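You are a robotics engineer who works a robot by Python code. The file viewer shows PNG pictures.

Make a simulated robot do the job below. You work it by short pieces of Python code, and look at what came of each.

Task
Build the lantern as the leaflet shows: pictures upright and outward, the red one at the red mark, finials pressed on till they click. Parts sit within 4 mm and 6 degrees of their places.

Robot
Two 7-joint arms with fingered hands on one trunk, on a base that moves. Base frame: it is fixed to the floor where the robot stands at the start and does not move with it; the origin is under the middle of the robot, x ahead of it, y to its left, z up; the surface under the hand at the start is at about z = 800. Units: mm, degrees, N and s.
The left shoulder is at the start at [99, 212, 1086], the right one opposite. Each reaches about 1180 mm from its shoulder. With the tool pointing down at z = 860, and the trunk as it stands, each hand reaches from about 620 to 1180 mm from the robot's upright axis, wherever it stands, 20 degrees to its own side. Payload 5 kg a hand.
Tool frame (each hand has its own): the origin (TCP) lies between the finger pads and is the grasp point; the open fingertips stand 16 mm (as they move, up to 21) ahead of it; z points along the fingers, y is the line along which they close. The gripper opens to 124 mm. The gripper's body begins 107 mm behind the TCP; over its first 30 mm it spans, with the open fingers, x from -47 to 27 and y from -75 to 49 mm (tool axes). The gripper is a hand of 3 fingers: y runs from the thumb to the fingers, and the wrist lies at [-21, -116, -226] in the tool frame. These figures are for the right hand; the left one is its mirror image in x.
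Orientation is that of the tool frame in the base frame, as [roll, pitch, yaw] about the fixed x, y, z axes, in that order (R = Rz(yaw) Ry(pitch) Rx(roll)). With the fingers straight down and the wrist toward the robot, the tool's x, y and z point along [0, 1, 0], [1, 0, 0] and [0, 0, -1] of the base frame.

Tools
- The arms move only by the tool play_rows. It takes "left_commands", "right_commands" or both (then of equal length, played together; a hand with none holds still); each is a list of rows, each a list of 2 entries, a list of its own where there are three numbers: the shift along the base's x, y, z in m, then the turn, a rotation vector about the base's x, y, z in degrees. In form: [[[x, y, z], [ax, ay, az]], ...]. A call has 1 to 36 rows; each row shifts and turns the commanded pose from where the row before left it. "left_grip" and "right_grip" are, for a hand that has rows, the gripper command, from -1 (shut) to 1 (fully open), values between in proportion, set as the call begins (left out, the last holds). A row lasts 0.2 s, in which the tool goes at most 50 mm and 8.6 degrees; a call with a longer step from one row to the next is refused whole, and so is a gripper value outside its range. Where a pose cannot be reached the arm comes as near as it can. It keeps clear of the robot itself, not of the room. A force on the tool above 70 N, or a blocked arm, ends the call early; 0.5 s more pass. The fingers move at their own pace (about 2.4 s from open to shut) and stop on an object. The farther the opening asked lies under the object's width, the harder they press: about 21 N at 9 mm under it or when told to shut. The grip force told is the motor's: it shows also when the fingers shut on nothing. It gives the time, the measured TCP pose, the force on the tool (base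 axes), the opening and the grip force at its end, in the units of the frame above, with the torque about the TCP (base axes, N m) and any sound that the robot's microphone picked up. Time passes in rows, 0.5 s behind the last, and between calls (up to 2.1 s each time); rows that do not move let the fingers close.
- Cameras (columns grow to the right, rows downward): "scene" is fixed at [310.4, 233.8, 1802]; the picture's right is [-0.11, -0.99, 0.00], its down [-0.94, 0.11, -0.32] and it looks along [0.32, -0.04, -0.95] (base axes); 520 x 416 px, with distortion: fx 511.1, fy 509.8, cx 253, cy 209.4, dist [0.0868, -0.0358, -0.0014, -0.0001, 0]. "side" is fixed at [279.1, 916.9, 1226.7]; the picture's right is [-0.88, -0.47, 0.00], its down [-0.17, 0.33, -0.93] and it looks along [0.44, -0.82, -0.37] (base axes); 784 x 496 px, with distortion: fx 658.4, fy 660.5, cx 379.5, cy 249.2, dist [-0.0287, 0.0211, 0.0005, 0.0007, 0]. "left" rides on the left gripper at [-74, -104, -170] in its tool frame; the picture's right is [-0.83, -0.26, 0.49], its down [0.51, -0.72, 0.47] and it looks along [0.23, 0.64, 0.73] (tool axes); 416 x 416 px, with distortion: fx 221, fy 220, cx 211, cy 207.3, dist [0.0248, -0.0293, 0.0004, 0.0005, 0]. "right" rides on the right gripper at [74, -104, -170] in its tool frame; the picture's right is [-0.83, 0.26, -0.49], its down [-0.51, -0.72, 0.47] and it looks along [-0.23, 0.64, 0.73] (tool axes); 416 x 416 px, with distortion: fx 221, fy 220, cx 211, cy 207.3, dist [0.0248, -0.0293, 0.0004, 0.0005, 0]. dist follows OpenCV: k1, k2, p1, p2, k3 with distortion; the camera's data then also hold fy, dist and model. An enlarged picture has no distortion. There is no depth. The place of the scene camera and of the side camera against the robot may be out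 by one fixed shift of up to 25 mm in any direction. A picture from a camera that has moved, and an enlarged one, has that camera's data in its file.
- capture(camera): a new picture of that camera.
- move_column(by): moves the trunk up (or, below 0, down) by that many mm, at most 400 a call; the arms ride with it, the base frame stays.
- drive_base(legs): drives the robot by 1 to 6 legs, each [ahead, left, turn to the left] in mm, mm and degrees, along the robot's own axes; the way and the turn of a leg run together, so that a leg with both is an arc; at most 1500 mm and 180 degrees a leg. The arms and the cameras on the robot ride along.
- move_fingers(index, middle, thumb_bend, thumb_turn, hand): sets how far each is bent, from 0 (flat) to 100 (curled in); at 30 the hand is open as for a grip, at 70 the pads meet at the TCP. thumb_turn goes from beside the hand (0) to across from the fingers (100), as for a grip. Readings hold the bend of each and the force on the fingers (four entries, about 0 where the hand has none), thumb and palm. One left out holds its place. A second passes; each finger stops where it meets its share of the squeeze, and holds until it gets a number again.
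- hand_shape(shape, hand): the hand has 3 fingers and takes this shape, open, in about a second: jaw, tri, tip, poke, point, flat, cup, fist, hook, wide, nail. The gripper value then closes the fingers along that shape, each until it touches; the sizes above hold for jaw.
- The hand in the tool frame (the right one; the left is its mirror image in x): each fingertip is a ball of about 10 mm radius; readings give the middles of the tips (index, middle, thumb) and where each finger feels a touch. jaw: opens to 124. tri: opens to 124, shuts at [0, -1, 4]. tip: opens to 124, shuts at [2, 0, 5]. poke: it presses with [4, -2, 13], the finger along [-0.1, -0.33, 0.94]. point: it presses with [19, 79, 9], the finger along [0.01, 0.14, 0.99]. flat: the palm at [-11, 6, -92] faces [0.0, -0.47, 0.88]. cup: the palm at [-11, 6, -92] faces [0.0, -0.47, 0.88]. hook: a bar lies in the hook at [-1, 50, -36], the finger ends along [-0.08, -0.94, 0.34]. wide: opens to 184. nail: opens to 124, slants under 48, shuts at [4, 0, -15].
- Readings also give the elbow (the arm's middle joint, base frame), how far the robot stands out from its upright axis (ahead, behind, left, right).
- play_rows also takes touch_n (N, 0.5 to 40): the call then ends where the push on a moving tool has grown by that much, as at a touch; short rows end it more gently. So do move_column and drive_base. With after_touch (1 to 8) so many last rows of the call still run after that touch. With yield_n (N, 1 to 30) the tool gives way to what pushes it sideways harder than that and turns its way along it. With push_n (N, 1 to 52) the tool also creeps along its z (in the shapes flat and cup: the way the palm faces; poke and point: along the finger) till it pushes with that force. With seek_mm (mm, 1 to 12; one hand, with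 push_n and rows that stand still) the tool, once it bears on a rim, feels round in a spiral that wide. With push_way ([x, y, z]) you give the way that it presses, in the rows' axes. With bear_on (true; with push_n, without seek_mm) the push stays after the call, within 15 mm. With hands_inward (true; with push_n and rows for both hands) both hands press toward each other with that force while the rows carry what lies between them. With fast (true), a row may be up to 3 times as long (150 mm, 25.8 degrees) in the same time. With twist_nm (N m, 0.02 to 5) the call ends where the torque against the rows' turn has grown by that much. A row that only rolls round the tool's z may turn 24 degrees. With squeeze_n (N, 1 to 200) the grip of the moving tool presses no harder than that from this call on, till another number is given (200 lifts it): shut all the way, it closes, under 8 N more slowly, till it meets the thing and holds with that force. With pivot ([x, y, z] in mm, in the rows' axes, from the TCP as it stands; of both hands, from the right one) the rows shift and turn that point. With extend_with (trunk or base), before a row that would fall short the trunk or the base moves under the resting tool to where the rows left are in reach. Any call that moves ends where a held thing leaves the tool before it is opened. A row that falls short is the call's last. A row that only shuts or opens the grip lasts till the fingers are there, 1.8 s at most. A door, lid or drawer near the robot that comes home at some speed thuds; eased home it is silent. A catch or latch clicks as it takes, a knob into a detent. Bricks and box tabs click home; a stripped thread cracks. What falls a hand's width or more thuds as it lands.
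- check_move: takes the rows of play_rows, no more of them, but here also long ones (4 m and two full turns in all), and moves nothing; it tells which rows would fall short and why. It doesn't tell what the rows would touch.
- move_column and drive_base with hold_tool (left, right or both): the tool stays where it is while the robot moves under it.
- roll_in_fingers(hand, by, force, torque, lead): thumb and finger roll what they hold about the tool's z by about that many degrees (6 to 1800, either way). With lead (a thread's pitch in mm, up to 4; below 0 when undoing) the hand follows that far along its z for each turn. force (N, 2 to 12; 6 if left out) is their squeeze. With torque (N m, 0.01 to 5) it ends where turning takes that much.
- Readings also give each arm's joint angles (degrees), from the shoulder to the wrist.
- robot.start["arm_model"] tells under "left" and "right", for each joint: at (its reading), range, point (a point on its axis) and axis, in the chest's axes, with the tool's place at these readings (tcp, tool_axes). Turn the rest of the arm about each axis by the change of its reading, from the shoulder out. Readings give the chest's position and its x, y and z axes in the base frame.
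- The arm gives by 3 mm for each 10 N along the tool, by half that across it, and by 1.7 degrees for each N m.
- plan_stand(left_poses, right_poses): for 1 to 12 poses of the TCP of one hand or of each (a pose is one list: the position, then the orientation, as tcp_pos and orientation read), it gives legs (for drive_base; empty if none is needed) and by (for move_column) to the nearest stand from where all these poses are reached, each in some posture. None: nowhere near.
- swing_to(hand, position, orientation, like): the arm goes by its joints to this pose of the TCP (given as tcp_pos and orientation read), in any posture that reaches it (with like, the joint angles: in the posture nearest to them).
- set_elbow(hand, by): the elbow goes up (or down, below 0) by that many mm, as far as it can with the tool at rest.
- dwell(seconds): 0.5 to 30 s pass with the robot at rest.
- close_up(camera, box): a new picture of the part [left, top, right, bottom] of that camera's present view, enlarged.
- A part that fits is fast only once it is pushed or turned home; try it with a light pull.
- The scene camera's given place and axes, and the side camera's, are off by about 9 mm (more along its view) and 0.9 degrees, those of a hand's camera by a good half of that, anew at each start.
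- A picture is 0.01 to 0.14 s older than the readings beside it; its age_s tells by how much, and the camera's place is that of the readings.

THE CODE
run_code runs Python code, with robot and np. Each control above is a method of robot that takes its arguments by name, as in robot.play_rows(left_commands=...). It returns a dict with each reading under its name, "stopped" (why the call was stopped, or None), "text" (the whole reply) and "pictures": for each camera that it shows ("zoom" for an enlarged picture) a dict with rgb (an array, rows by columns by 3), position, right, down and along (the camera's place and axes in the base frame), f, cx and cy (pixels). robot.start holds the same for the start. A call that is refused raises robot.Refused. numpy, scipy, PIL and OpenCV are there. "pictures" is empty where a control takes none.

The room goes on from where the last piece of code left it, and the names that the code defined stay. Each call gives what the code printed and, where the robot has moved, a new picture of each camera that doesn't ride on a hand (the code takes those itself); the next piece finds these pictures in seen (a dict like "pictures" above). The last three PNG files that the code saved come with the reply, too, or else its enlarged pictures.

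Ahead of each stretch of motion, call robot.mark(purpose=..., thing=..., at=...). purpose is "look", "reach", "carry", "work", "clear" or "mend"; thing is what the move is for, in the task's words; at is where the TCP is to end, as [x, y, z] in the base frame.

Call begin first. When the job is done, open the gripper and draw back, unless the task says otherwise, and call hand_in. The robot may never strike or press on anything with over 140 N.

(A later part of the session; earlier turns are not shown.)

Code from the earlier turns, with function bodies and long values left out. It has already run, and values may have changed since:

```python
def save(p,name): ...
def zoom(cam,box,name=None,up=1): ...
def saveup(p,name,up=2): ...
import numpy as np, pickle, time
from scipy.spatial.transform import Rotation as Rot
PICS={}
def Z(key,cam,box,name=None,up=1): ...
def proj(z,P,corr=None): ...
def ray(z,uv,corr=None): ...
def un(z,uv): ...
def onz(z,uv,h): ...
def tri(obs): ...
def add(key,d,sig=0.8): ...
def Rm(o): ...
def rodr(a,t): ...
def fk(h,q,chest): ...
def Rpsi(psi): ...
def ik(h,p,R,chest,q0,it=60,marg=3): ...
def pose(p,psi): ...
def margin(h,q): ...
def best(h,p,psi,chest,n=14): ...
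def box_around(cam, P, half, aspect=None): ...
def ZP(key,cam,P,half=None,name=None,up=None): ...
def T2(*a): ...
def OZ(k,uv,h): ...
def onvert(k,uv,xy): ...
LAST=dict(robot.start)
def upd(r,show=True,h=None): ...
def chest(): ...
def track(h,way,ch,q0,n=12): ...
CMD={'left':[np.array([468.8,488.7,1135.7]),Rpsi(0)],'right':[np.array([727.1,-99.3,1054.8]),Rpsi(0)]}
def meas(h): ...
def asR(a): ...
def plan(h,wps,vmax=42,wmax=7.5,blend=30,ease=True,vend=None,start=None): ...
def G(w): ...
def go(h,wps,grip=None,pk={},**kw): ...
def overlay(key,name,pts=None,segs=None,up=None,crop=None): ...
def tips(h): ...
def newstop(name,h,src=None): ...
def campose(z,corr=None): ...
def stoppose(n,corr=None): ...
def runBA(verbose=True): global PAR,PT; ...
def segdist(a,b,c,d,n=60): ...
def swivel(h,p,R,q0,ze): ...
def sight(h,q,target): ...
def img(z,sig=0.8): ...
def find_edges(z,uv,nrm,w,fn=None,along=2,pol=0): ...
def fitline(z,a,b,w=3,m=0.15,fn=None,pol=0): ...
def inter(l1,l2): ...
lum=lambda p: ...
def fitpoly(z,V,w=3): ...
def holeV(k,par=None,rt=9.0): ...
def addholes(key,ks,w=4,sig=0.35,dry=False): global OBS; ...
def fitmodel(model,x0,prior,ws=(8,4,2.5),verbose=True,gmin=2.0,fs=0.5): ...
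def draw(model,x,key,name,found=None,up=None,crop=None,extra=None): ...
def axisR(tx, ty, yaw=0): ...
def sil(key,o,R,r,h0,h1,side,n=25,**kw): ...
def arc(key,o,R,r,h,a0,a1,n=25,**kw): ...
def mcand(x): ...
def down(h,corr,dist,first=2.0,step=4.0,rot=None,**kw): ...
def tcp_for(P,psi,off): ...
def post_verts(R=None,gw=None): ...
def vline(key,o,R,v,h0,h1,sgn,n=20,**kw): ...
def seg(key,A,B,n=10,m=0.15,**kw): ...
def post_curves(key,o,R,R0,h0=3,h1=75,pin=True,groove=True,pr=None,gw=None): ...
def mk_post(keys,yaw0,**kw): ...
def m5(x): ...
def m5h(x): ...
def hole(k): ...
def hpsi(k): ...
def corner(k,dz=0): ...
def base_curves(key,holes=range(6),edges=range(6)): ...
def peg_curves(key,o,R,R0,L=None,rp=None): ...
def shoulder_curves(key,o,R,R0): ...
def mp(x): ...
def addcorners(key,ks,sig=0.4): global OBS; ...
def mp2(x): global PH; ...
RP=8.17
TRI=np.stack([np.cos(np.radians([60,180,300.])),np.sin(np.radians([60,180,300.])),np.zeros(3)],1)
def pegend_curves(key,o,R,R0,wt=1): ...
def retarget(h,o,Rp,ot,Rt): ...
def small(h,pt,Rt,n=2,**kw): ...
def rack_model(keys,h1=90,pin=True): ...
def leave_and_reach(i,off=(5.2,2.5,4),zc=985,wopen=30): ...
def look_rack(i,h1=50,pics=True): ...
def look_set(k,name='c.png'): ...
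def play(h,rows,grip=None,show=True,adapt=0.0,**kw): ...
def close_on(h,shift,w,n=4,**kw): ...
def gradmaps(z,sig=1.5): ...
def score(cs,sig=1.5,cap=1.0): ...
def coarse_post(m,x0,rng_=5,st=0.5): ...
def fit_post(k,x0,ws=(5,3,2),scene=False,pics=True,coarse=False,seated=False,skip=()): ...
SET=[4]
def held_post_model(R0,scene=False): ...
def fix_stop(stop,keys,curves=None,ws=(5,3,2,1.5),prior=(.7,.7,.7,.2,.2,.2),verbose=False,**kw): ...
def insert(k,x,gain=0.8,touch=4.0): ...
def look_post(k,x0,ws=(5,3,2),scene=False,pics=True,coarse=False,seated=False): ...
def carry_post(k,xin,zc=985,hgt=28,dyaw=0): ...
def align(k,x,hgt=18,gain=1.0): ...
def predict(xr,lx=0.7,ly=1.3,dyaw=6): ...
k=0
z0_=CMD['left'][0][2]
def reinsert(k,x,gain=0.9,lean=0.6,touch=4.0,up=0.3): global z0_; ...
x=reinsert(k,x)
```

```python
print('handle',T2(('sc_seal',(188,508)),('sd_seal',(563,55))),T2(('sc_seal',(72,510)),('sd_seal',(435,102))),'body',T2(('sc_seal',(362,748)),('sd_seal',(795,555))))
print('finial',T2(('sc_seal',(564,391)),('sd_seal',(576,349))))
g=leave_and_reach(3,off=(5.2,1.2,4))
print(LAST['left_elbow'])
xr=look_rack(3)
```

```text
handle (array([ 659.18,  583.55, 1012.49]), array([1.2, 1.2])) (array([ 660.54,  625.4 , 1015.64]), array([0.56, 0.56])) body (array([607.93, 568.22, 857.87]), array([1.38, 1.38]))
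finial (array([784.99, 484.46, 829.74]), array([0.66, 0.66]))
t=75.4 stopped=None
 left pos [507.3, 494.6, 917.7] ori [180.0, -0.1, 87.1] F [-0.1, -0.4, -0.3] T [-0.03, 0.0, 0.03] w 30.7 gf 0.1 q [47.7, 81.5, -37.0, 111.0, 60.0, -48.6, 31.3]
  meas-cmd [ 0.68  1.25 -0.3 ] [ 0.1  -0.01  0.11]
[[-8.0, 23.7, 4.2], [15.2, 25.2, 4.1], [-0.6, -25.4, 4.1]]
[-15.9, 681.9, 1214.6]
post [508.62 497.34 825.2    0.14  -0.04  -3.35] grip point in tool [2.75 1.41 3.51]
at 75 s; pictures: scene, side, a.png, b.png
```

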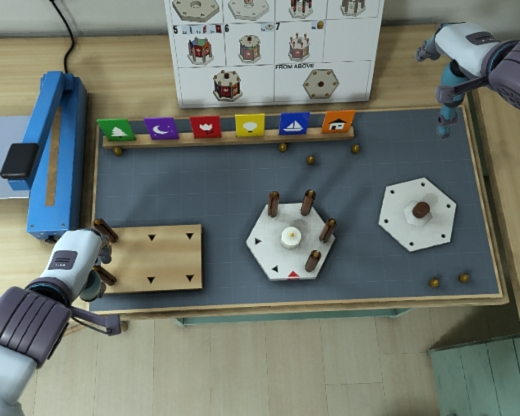

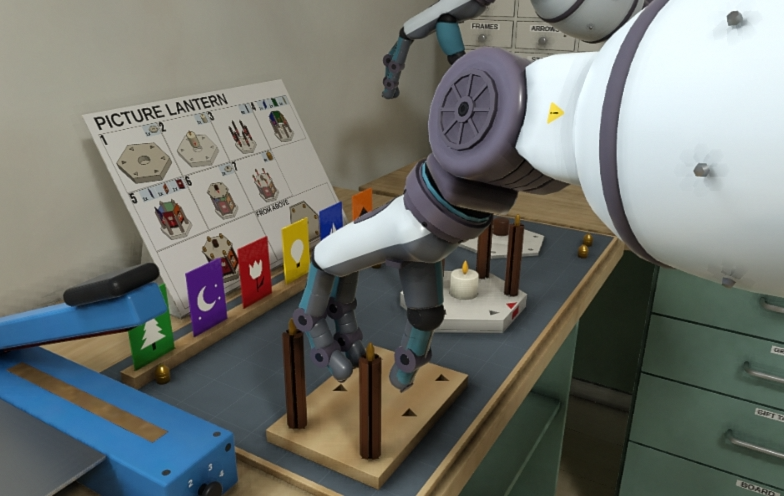

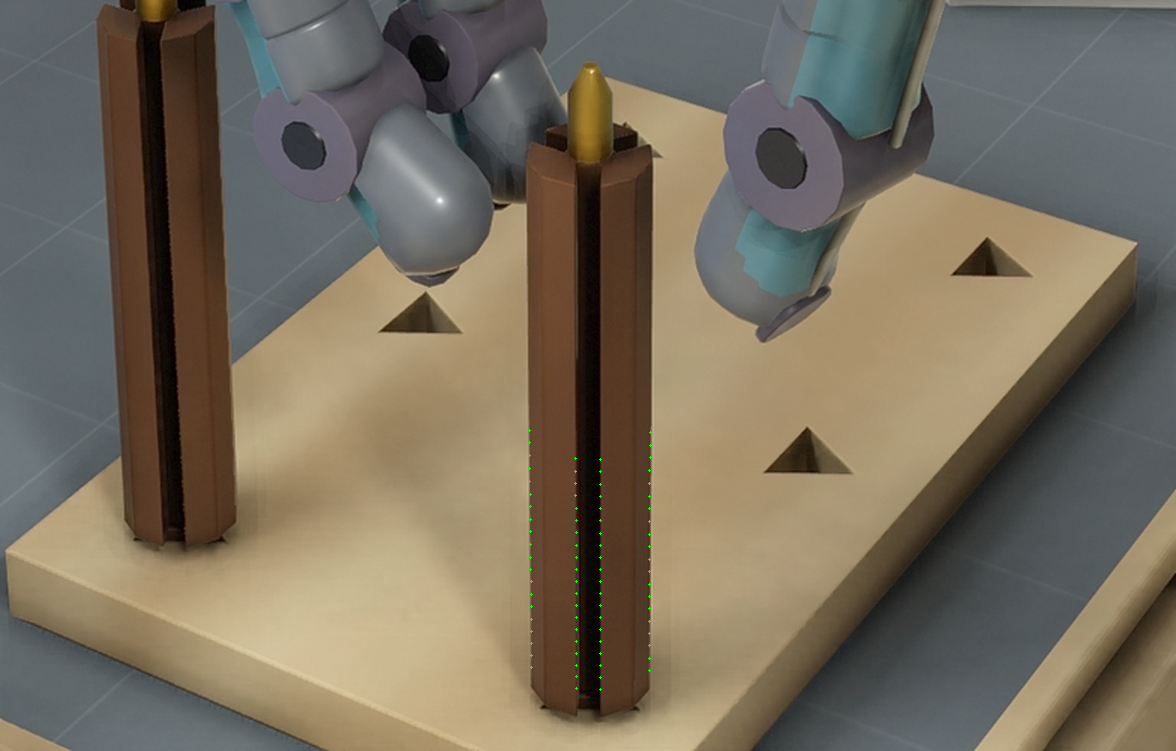

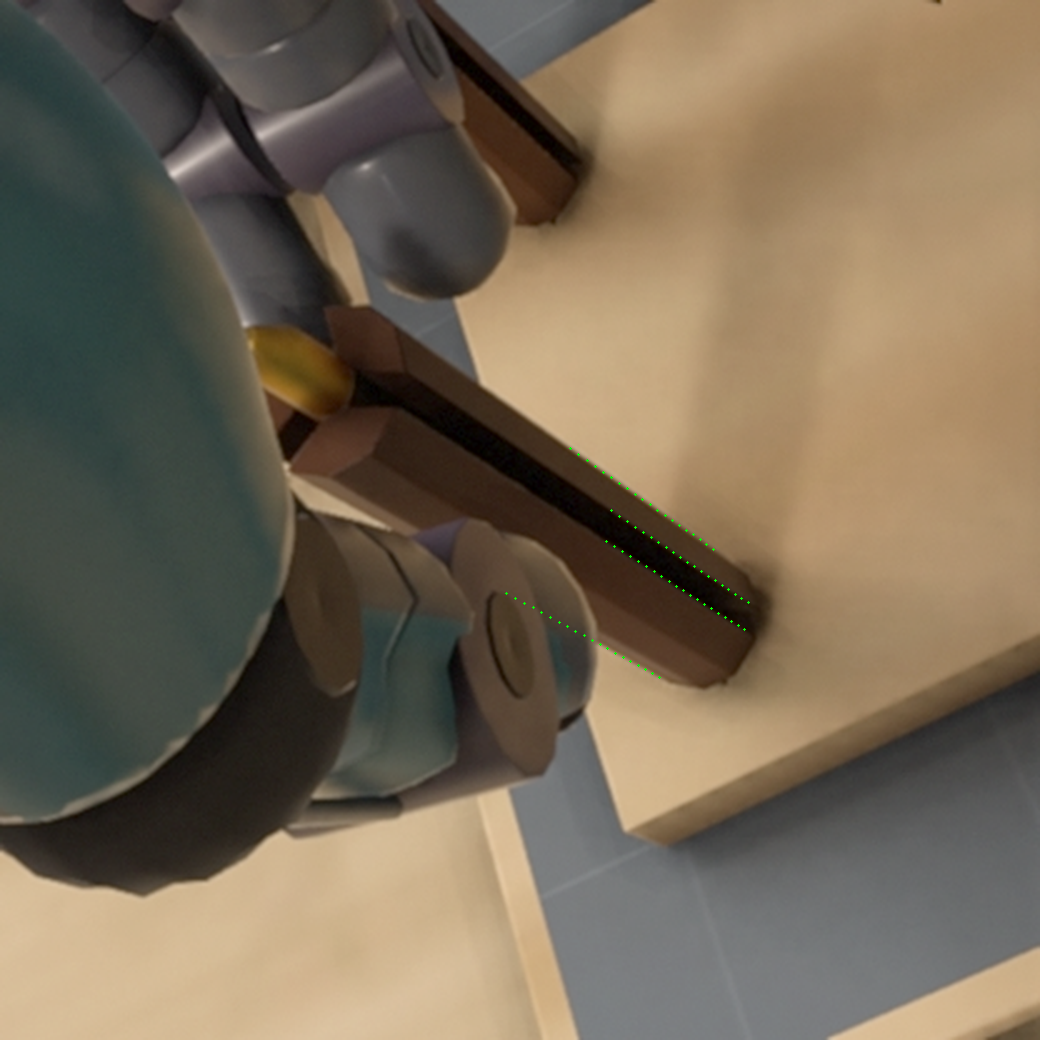

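```python
r=close_on('left',[0.5,-1.0,0],4,n=5)
xr=look_rack(3,pics=False)
assert min(r['left_finger forces'][0],r['left_finger forces'][1],r['left_finger forces'][4])>1.5
k=2
r=carry_post(k,predict(xr,0.5,1.5,5),hgt=20); print(r['left_finger forces'])
x=look_post(k,[*(hole(k)+[0,0,20]),0,0,hpsi(k)],coarse=True,ws=(8,5,3,2),pics=False); x=fit_post(k,x,ws=(4,3,2))
```

```text
t=77.1 stopped=None
 left pos [507.6, 492.7, 919.1] ori [180.0, -0.2, 87.1] F [-0.3, -0.7, -0.1] T [0.02, -0.02, 0.01] w 12.4 gf 13.9 q [47.8, 81.3, -36.9, 111.0, 59.7, -48.8, 31.4]
  meas-cmd [0.48 0.35 1.1 ] [ 0.2  -0.01  0.11]
[[-8.2, 9.1, 3.6], [15.8, 18.2, 5.2], [-1.8, -12.1, 1.8]] [3.8, 9.8, 0.0, 0.1, 10.2, 0.0] [[-2.2, 4.8, 3.1], [12.7, 11.5, 4.4], [2.0, -5.0, 2.0]]
post [508.55 497.22 825.2    1.81   1.4   -3.56] grip point in tool [6.85 3.42 5.  ]
t=80.2 stopped=None
 left pos [498.1, 172.5, 942.8] ori [176.9, -2.1, 112.4] F [-0.8, -0.4, -1.2] T [-0.03, -0.01, -0.01] w 8.5 gf 9.1 q [64.9, 42.3, -51.5, 126.9, 20.7, -107.2, 75.2]
  meas-cmd [-0.05 -0.35  1.2 ] [ 0.05  0.17 -0.18]
[0.3, 7.6, 0.0, 0.0, 8.0, 0.1]
P23 corr [-0.49  0.36 -0.37  0.04  0.21  0.01] sd [0.18 0.19 0.23 0.09 0.1  0.05] inliers 125 true-cmd [-0.54  0.    0.83]
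coarse [497.53 188.99 849.56   1.    -5.    26.98]
  sdP:R 9/20 sdP:L 19/20 sdP:g+ 16/20 sdP:g- 20/20 sdQ:R 20/20 sdQ:L 16/20 sdQ:g+ 20/20 sdQ:g- 20/20 sdQ:sil+1 5/6 sdQ:sil-1 6/6 sdQ:arc116 6/6 sdP:sh 4/4 sdP:sh 4/4 sdP:sh 4/4 sdP:sh 4/4 lP:R 20/20 lP:L 20/20 sdP:pR 6/6 sdP:pL 5/6 lP:end 10/10 sdP:end 10/10 lP:g+ 20/20 lP:g- 20/20
post [498.14 191.2  849.36  -1.35  -6.12  15.22] sd [0.04 0.04 0.04 0.05 0.09 0.15] 
 peg end - hole [-0.57 11.64  4.54] yaw err -11.75
  sdP:R 20/20 sdP:L 19/20 sdP:g+ 17/20 sdP:g- 20/20 sdQ:R 20/20 sdQ:L 16/20 sdQ:g+ 20/20 sdQ:g- 20/20 sdQ:sil+1 5/6 sdQ:sil-1 6/6 sdQ:arc116 6/6 sdP:sh 4/4 sdP:sh 4/4 sdP:sh 4/4 sdP:sh 4/4 lP:R 20/20 lP:L 20/20 sdP:pR 6/6 sdP:pL 6/6 lP:end 10/10 sdP:end 10/10 lP:g+ 20/20 lP:g- 20/20
post [498.03 191.1  849.33  -1.28  -6.14  13.72] sd [0.03 0.06 0.04 0.04 0.11 0.13] 
 peg end - hole [-0.71 11.55  4.52] yaw err -13.26
at 80 s; pictures: scene, side, a.png, b.png
```

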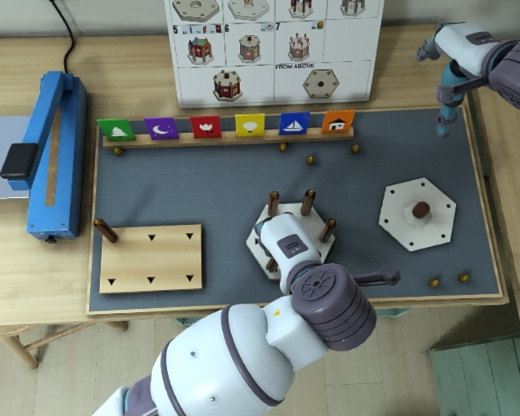

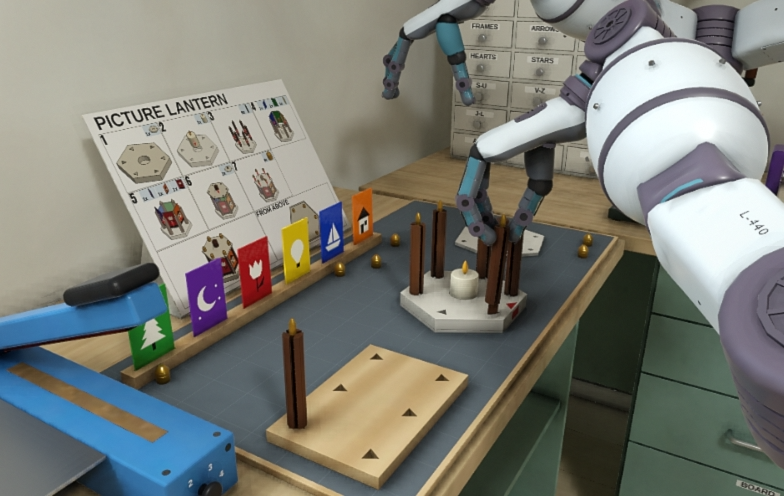

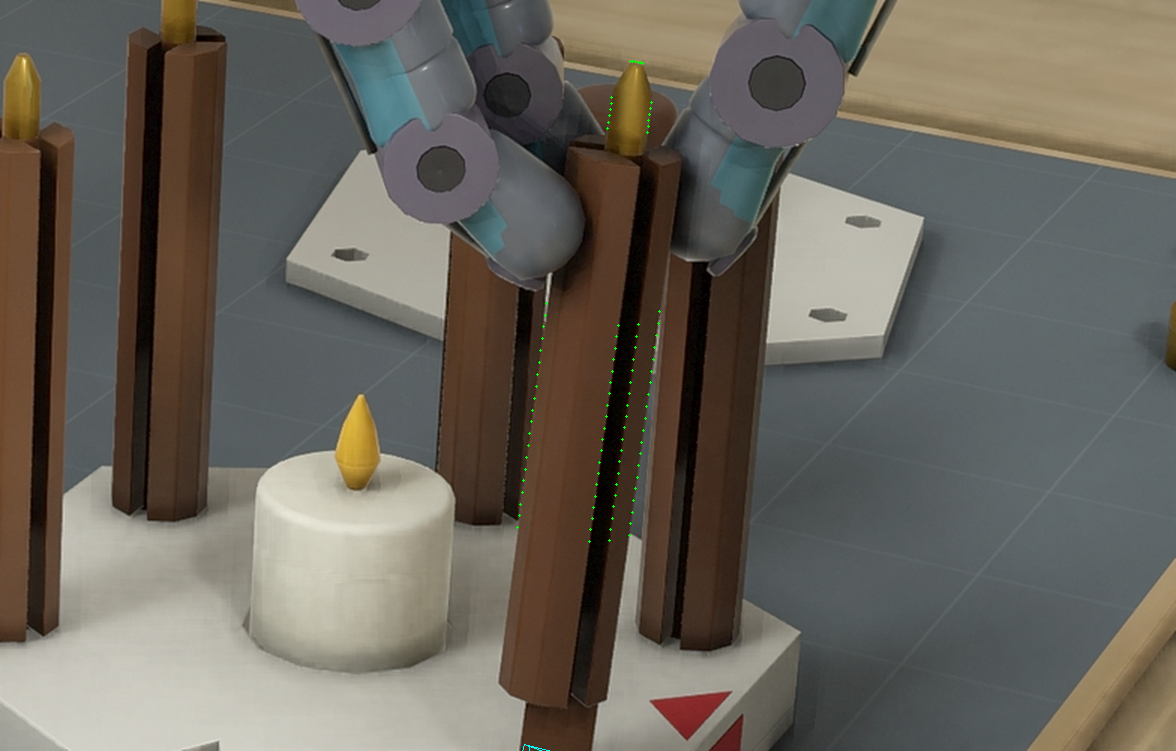

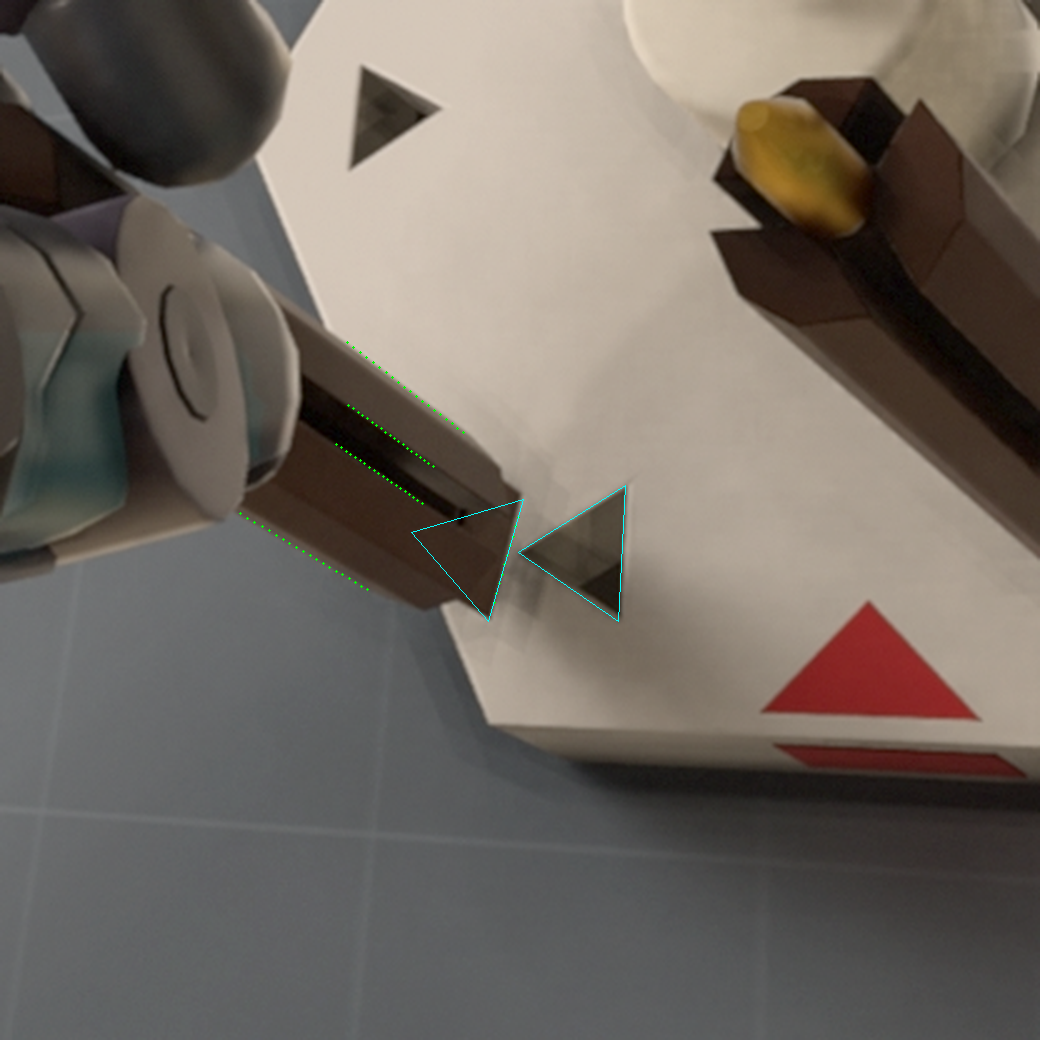

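```python
def align(k,x,hgt=18,gain=1.0,prof=((.55,.2),(.45,.3),(0,.3),(0,.2))):
    x=np.array(x); p,R=CMD['left']
    pt,Rt=retarget('left',x[:3],axisR(*x[3:6]),hole(k)+[0,0,hgt],axisR((1-gain)*x[3],(1-gain)*x[4],hpsi(k)+(1-gain)*(x[5]-hpsi(k))))
    w=Rot.from_matrix(Rt@R.T).as_rotvec(degrees=True); d=pt-p
    rows=[[(d*[f,f,g]/1000).tolist(),(w*f).tolist()] for f,g in prof]
    c=robot.check_move(left_commands=rows)
    if not c['text'].startswith('every row is in reach'): raise RuntimeError(c['text'])
    r=play('left',rows); print(r['left_finger forces'],r['left_fingertips'])
    x=look_post(k,[*(hole(k)+[0,0,hgt]),0,0,hpsi(k)],coarse=True,pics=False); return fit_post(k,x,ws=(3,2))
x=align(k,x,hgt=18.5,prof=((.2,0),(.3,.1),(.3,.3),(.2,.6)))
```

```text
t=81.3 stopped=None
 left pos [504.0, 173.9, 939.9] ori [-179.4, 3.2, 125.7] F [0.1, -0.7, 0.5] T [-0.02, 0.02, 0.02] w 9.6 gf 8.7 q [63.2, 39.2, -47.6, 124.7, 21.3, -112.7, 85.6]
  meas-cmd [ 0.88  0.22 -1.48] [-0.18  0.23 -0.2 ]
[0.3, 6.7, 0.0, 0.0, 6.9, 0.0] [[-7.9, 8.0, 2.6], [16.0, 16.6, 5.5], [0.5, -15.2, 2.8]]
P24 corr [-0.59  0.9  -0.62  0.39  0.11 -0.58] sd [0.24 0.26 0.26 0.13 0.13 0.05] inliers 124 true-cmd [ 0.29  1.13 -2.1 ]
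coarse [498.31 179.68 847.73   0.5    1.    26.98]
  sdP:R 20/20 sdP:L 20/20 sdP:g+ 20/20 sdP:g- 20/20 sdQ:R 20/20 sdQ:L 1/20 sdQ:g+ 20/20 sdQ:g- 20/20 sdQ:sil+1 6/6 sdQ:sil-1 6/6 sdQ:arc116 2/6 sdP:sh 4/4 sdP:sh 4/4 sdP:sh 4/4 sdP:sh 4/4 lP:R 20/20 lP:L 8/20 sdP:pR 6/6 sdP:pL 4/6 lP:end 6/10 sdP:end 10/10 lP:g+ 16/20 lP:g- 20/20
post [498.58 179.11 847.21  -0.17   0.97  24.78] sd [0.02 0.05 0.05 0.04 0.11 0.15] 
 peg end - hole [-0.46 -2.38  2.31] yaw err -2.19
  sdP:R 20/20 sdP:L 19/20 sdP:g+ 20/20 sdP:g- 20/20 sdQ:R 20/20 sdQ:L 1/20 sdQ:g+ 20/20 sdQ:g- 20/20 sdQ:sil+1 6/6 sdQ:sil-1 6/6 sdQ:arc116 1/6 sdP:sh 4/4 sdP:sh 4/4 sdP:sh 4/4 sdP:sh 4/4 lP:R 20/20 lP:L 8/20 sdP:pR 6/6 sdP:pL 4/6 lP:end 6/10 sdP:end 10/10 lP:g+ 15/20 lP:g- 20/20
post [498.58 179.1  847.19  -0.19   1.03  24.8 ] sd [0.02 0.05 0.05 0.04 0.11 0.15] 
 peg end - hole [-0.45 -2.41  2.28] yaw err -2.18
at 81 s; pictures: scene, side, a.png, b.png
```

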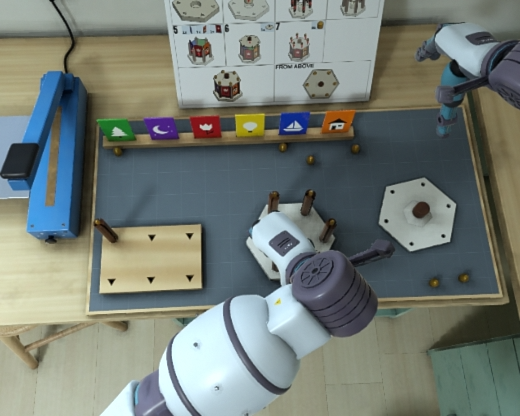

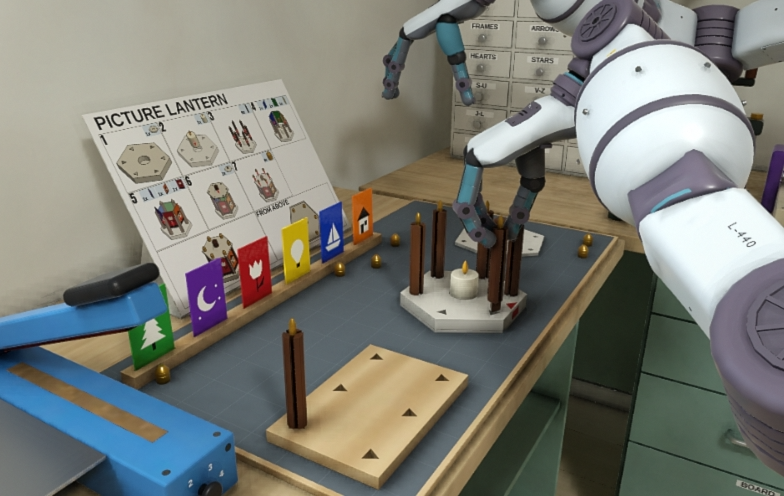

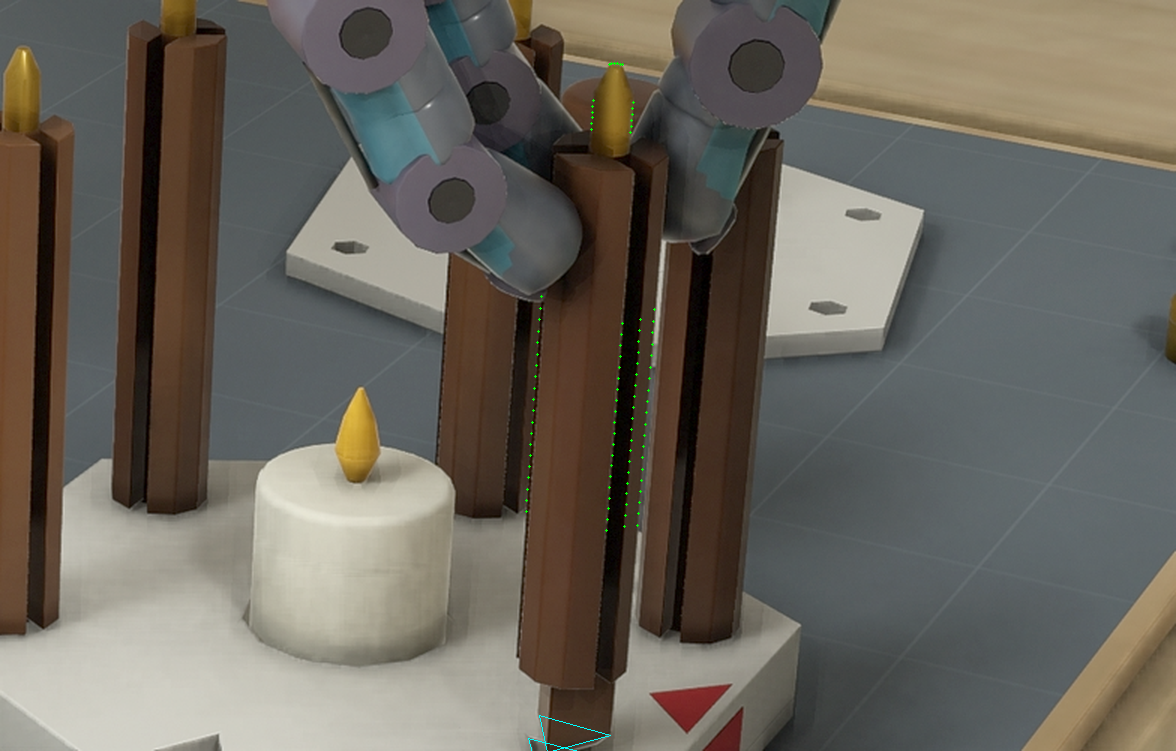

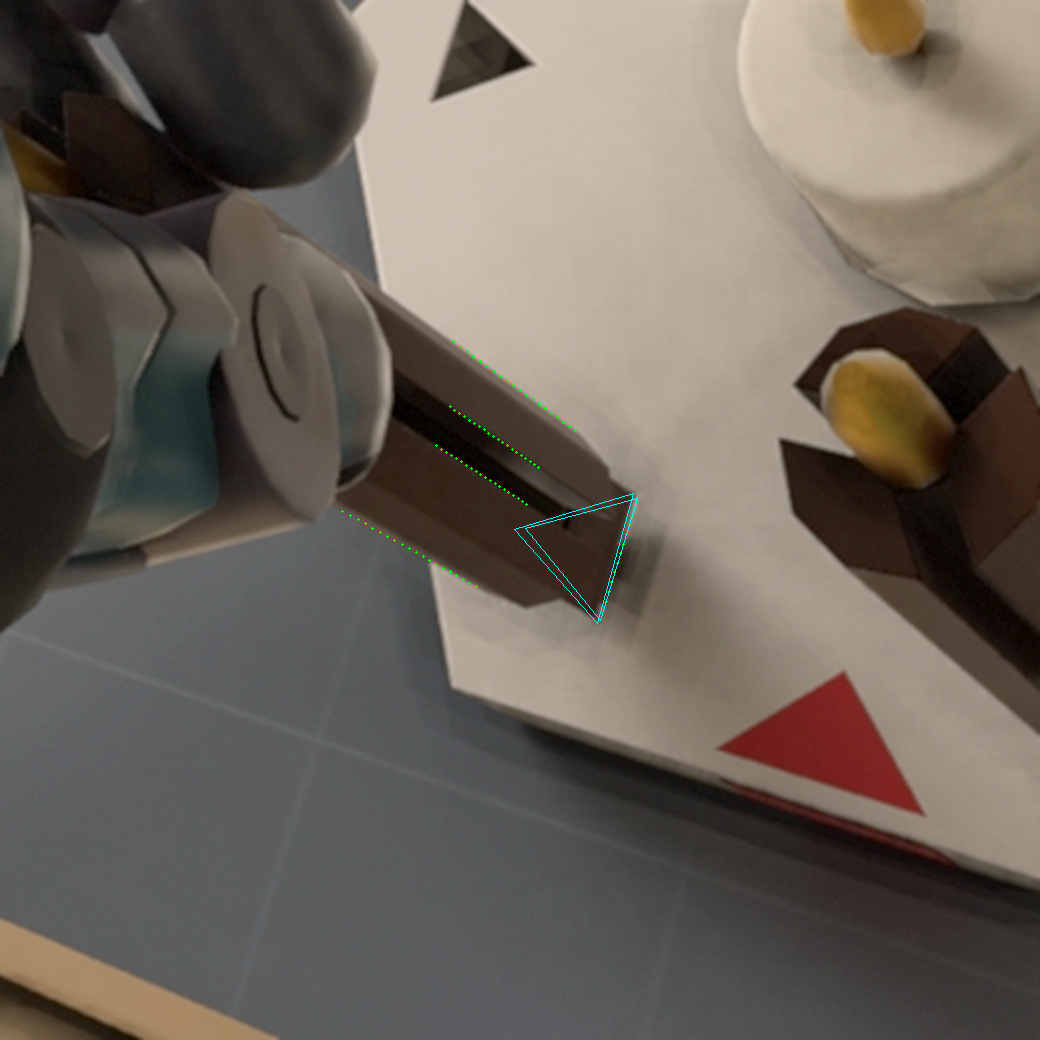

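```python
x=align(k,x,hgt=17.4,gain=0.7,prof=((.6,.3),(.4,.7)))
```

```text
t=81.9 stopped=None
 left pos [505.0, 174.5, 941.6] ori [180.0, 2.6, 127.1] F [-0.1, -0.3, -0.6] T [0.0, -0.03, -0.01] w 9.6 gf 9.4 q [63.5, 38.8, -48.0, 124.3, 20.4, -114.0, 86.2]
  meas-cmd [ 0.97 -0.26  0.89] [-0.06 -0.04 -0.29]
[0.1, 6.7, 0.1, 0.1, 7.0, 0.1] [[-7.9, 8.0, 2.6], [16.0, 16.6, 5.5], [0.5, -15.2, 2.8]]
P25 corr [-0.37  0.15 -1.26 -0.01  0.13 -0.03] sd [0.23 0.21 0.23 0.1  0.13 0.05] inliers 131 true-cmd [ 0.61 -0.11 -0.38]
coarse [499.86 180.45 846.62  -0.5    0.5   26.98]
  sdP:R 20/20 sdP:L 20/20 sdP:g+ 20/20 sdP:g- 20/20 sdQ:R 20/20 sdQ:L 1/20 sdQ:g+ 20/20 sdQ:g- 20/20 sdQ:sil+1 5/6 sdQ:sil-1 6/6 sdQ:arc116 6/6 sdP:sh 4/4 sdP:sh 4/4 sdP:sh 4/4 sdP:sh 4/4 lP:R 20/20 lP:L 8/20 sdP:pR 6/6 sdP:pL 4/6 lP:end 0/10 sdP:end 10/10 lP:g+ 15/20 lP:g- 20/20
post [499.54 180.05 846.52  -0.31   0.61  26.19] sd [0.03 0.08 0.05 0.04 0.12 0.16] 
 peg end - hole [ 0.54 -1.35  1.61] yaw err -0.79
  sdP:R 20/20 sdP:L 20/20 sdP:g+ 20/20 sdP:g- 20/20 sdQ:R 20/20 sdQ:L 1/20 sdQ:g+ 20/20 sdQ:g- 20/20 sdQ:sil+1 5/6 sdQ:sil-1 5/6 sdQ:arc116 6/6 sdP:sh 4/4 sdP:sh 4/4 sdP:sh 4/4 sdP:sh 4/4 lP:R 17/20 lP:L 8/20 sdP:pR 6/6 sdP:pL 4/6 lP:end 7/10 sdP:end 10/10 lP:g+ 15/20 lP:g- 20/20
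post [499.59 179.8  846.42  -0.38   0.85  26.05] sd [0.03 0.07 0.05 0.05 0.13 0.17] 
 peg end - hole [ 0.61 -1.66  1.52] yaw err -0.93
at 82 s; pictures: scene, side, a.png, b.png
```

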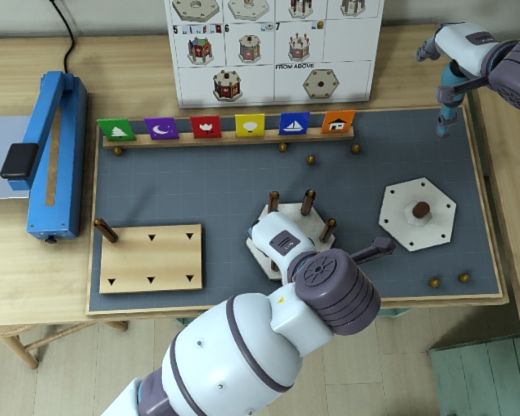

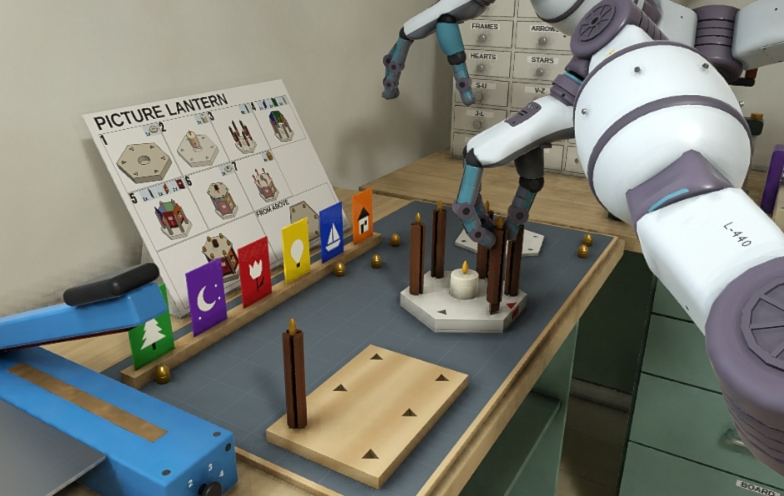

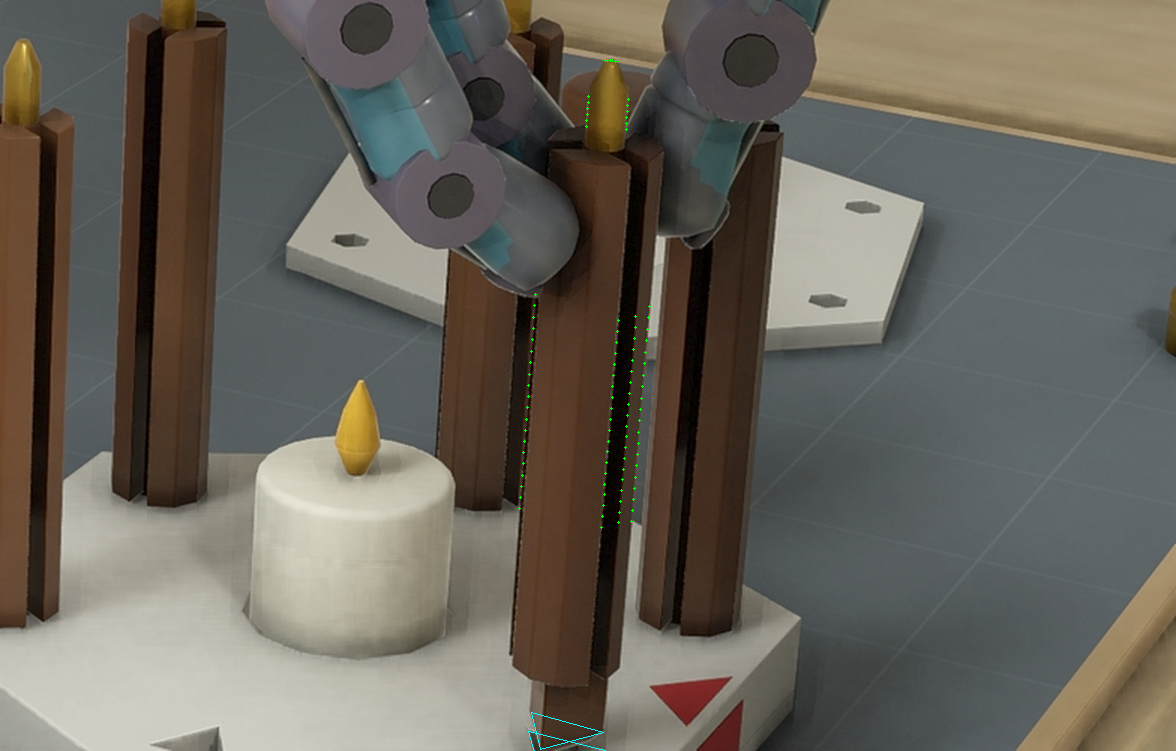

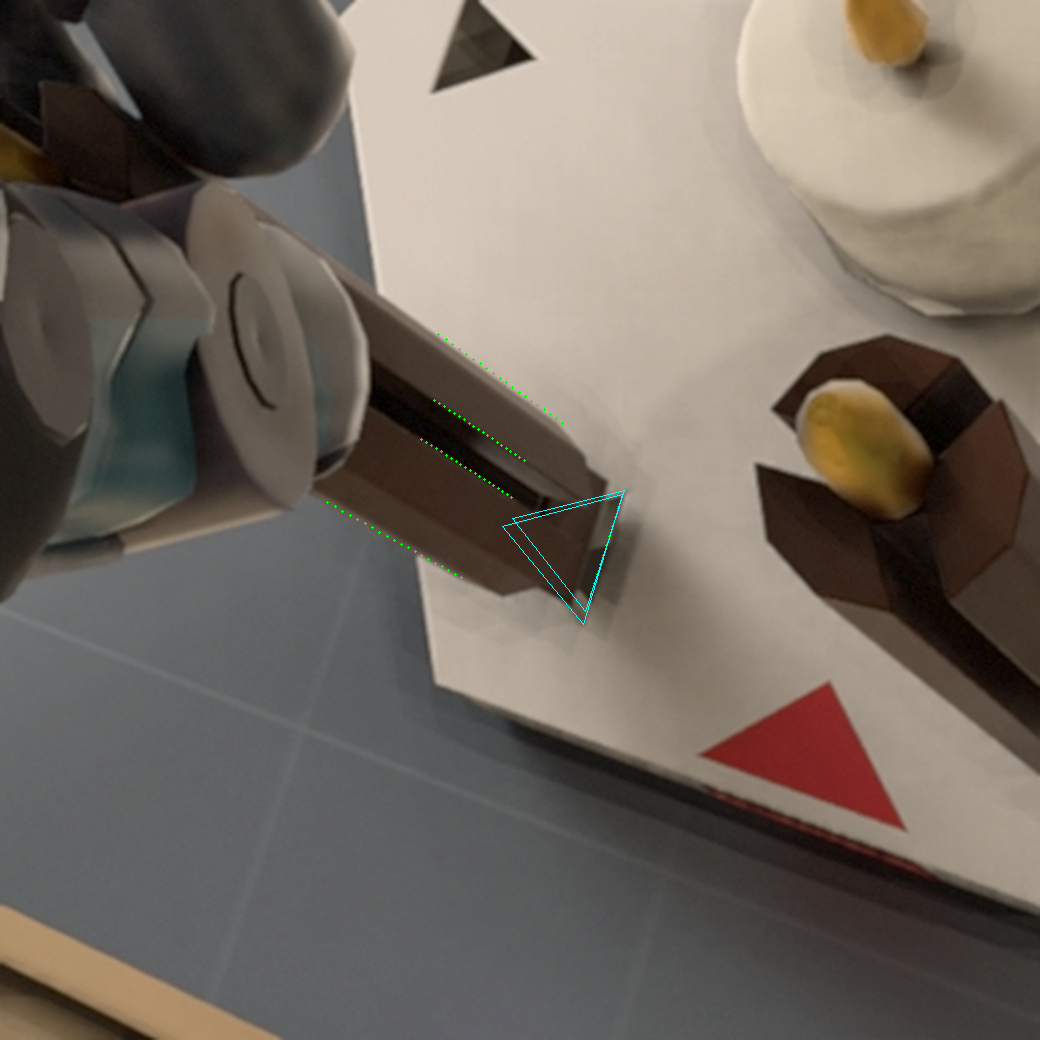

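```python
def held_post_model(R0,scene=False):
    def m(x):
        R=axisR(x[3],x[4],x[5]); o=x[:3]
        c=post_curves('sdP',o,R,R0,h1=55,pin=False)+post_curves('sdQ',o,R,R0,h0=30,h1=72)+shoulder_curves('sdP',o,R,R0)+post_curves('lP',o,R,R0,h1=36,pin=False,groove=False)+peg_curves('sdP',o,R,R0,15,RP)+pegend_curves('lP',o,R,R0,1.0)+pegend_curves('sdP',o,R,R0,.5)
        c+=[a for a in post_curves('lP',o,R,R0,h0=22,h1=46,pin=False) if a['nm'][0]=='g']
        # outer shoulder edges in the hand view (those not in front of the peg)
        ang,V=post_verts(); cc=campose(PICS['lP'])[0]; v=(cc-o)@R0; b=np.degrees(np.arctan2(v[1],v[0]))
        for i in range(12):
            d=abs(((ang[i]+ang[(i+1)%12])/2-b+180)%360-180)
            if i%4!=3 and 38<d<80: c.append(seg('lP',o+R@V[i],o+R@V[i+1],6,.2,nm='hsh',along=1,ws=.7,fn=lum,pol=1,wt=1.3))
        if scene: c+=post_curves('scP',o,R,R0,h1=60,pin=False)
        return c
    return m
x1=x.copy(); x1[:3]+=np.array([-0.5,1.6,0.7]); x1[4]=0.2
x=fit_post(k,x1,ws=(2.5,2,1.5))
```

```text
sdP:R 20/20 sdP:L 20/20 sdP:g+ 20/20 sdP:g- 20/20 sdQ:R 20/20 sdQ:L 17/20 sdQ:g+ 20/20 sdQ:g- 20/20 sdQ:sil+1 6/6 sdQ:sil-1 6/6 sdQ:arc116 6/6 sdP:sh 4/4 sdP:sh 4/4 sdP:sh 4/4 sdP:sh 4/4 lP:R 20/20 lP:L 20/20 sdP:pR 6/6 sdP:pL 4/6 lP:end 0/10 sdP:end 10/10 lP:g+ 12/20 lP:g- 20/20 lP:hsh 6/6 lP:hsh 5/6 lP:hsh 6/6 lP:hsh 6/6
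post [499.49 180.4  846.71  -0.37   0.59  26.29] sd [0.02 0.04 0.04 0.03 0.09 0.13] 
 peg end - hole [ 0.51 -0.99  1.8 ] yaw err -0.68
at 82 s; pictures: a.png, b.png
```

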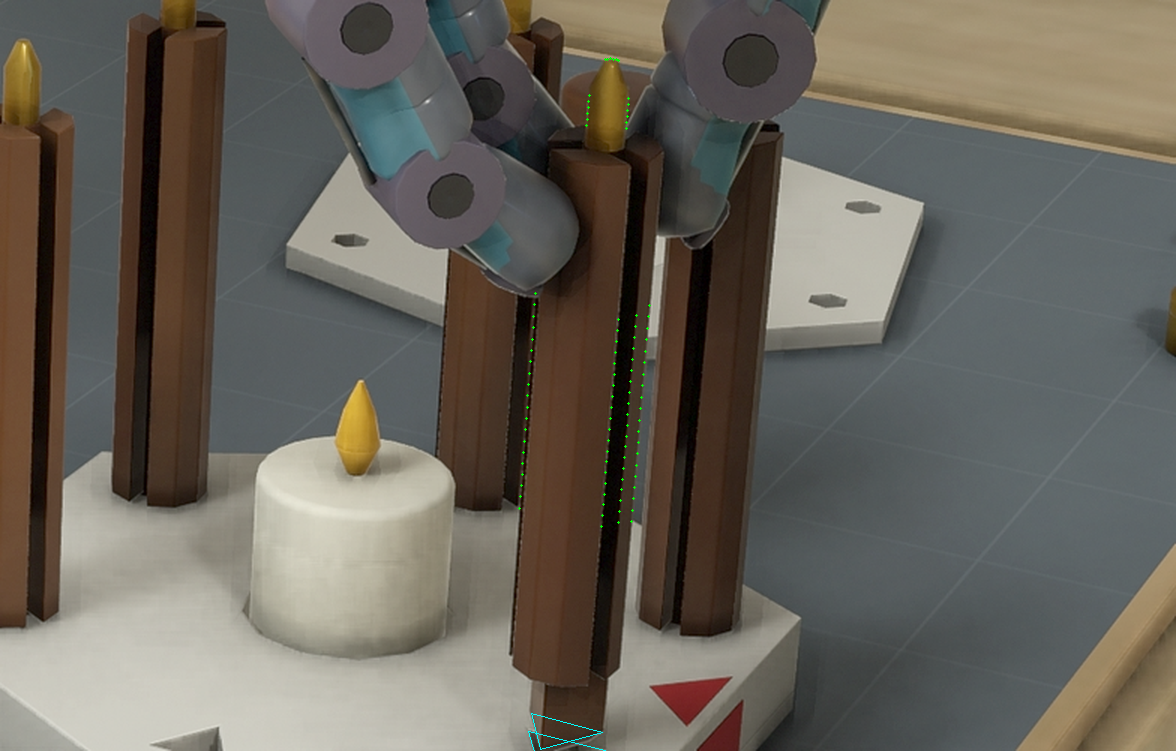

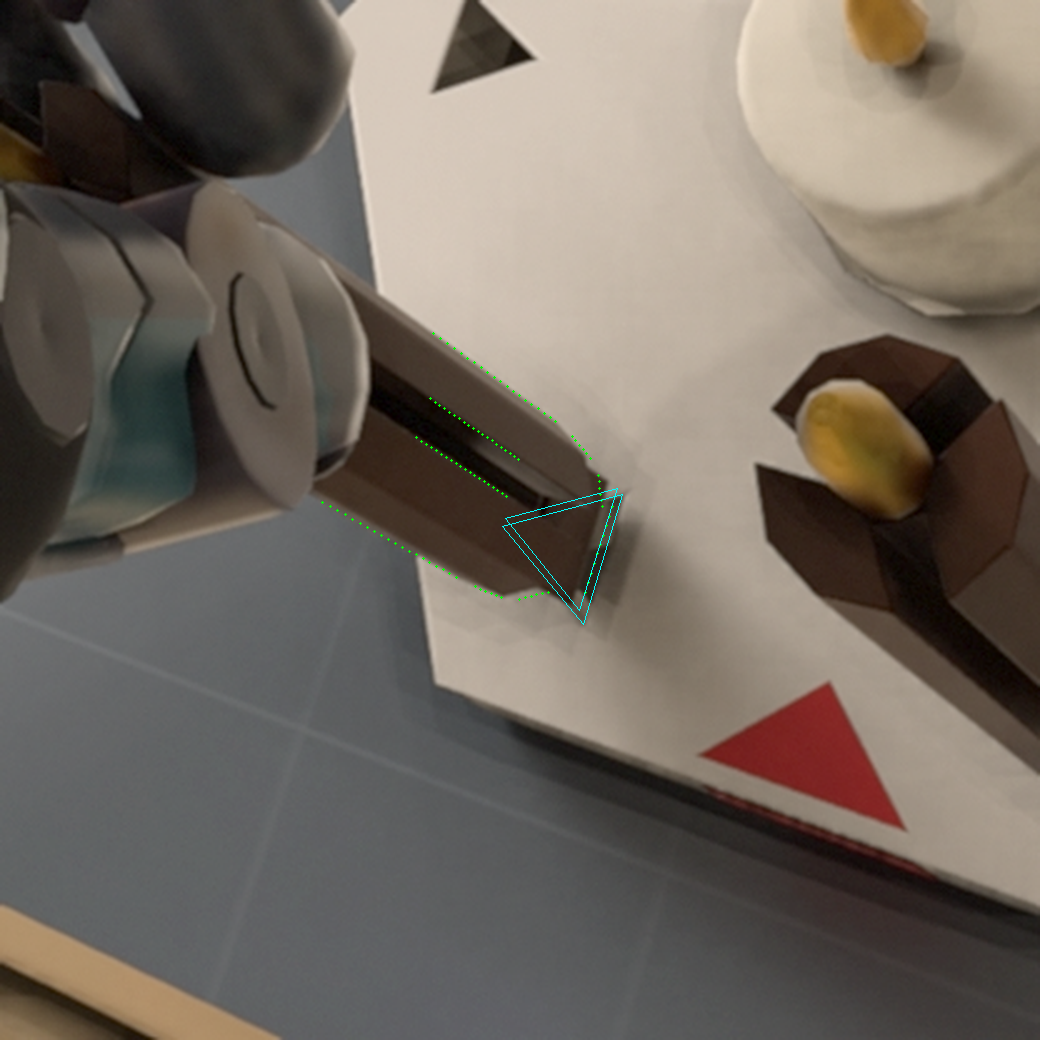

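```python
ZP('lX','left',hole(k)+[0,0,8],half=22); PICS['lX']['stop']=PICS['lP']['stop']
def wire(x):
    R=axisR(*x[3:6]); ang,V=post_verts(); T=np.vstack([TRI,TRI[:1]])
    return [x[:3]+(T*RP-[0,0,14.2])@R.T, x[:3]+np.vstack([V,V[:1]])@R.T, np.vstack([holeV(k,rt=8.78),holeV(k,rt=8.78)[:1]])]
nom=lambda x:[]
xx=x.copy(); xx[:3]+=np.array([-0.3,1.0,0.45]); xx[4]=0.0
draw(nom,x,'lX','a.png',extra=wire(x)); draw(nom,xx,'lX','b.png',extra=wire(xx)); draw(nom,xx,'sdP','c.png',up=4,crop=(1250,850,1900,1600),extra=wire(xx))
```

```text
at 82 s; pictures: a.png, b.png, c.png
```

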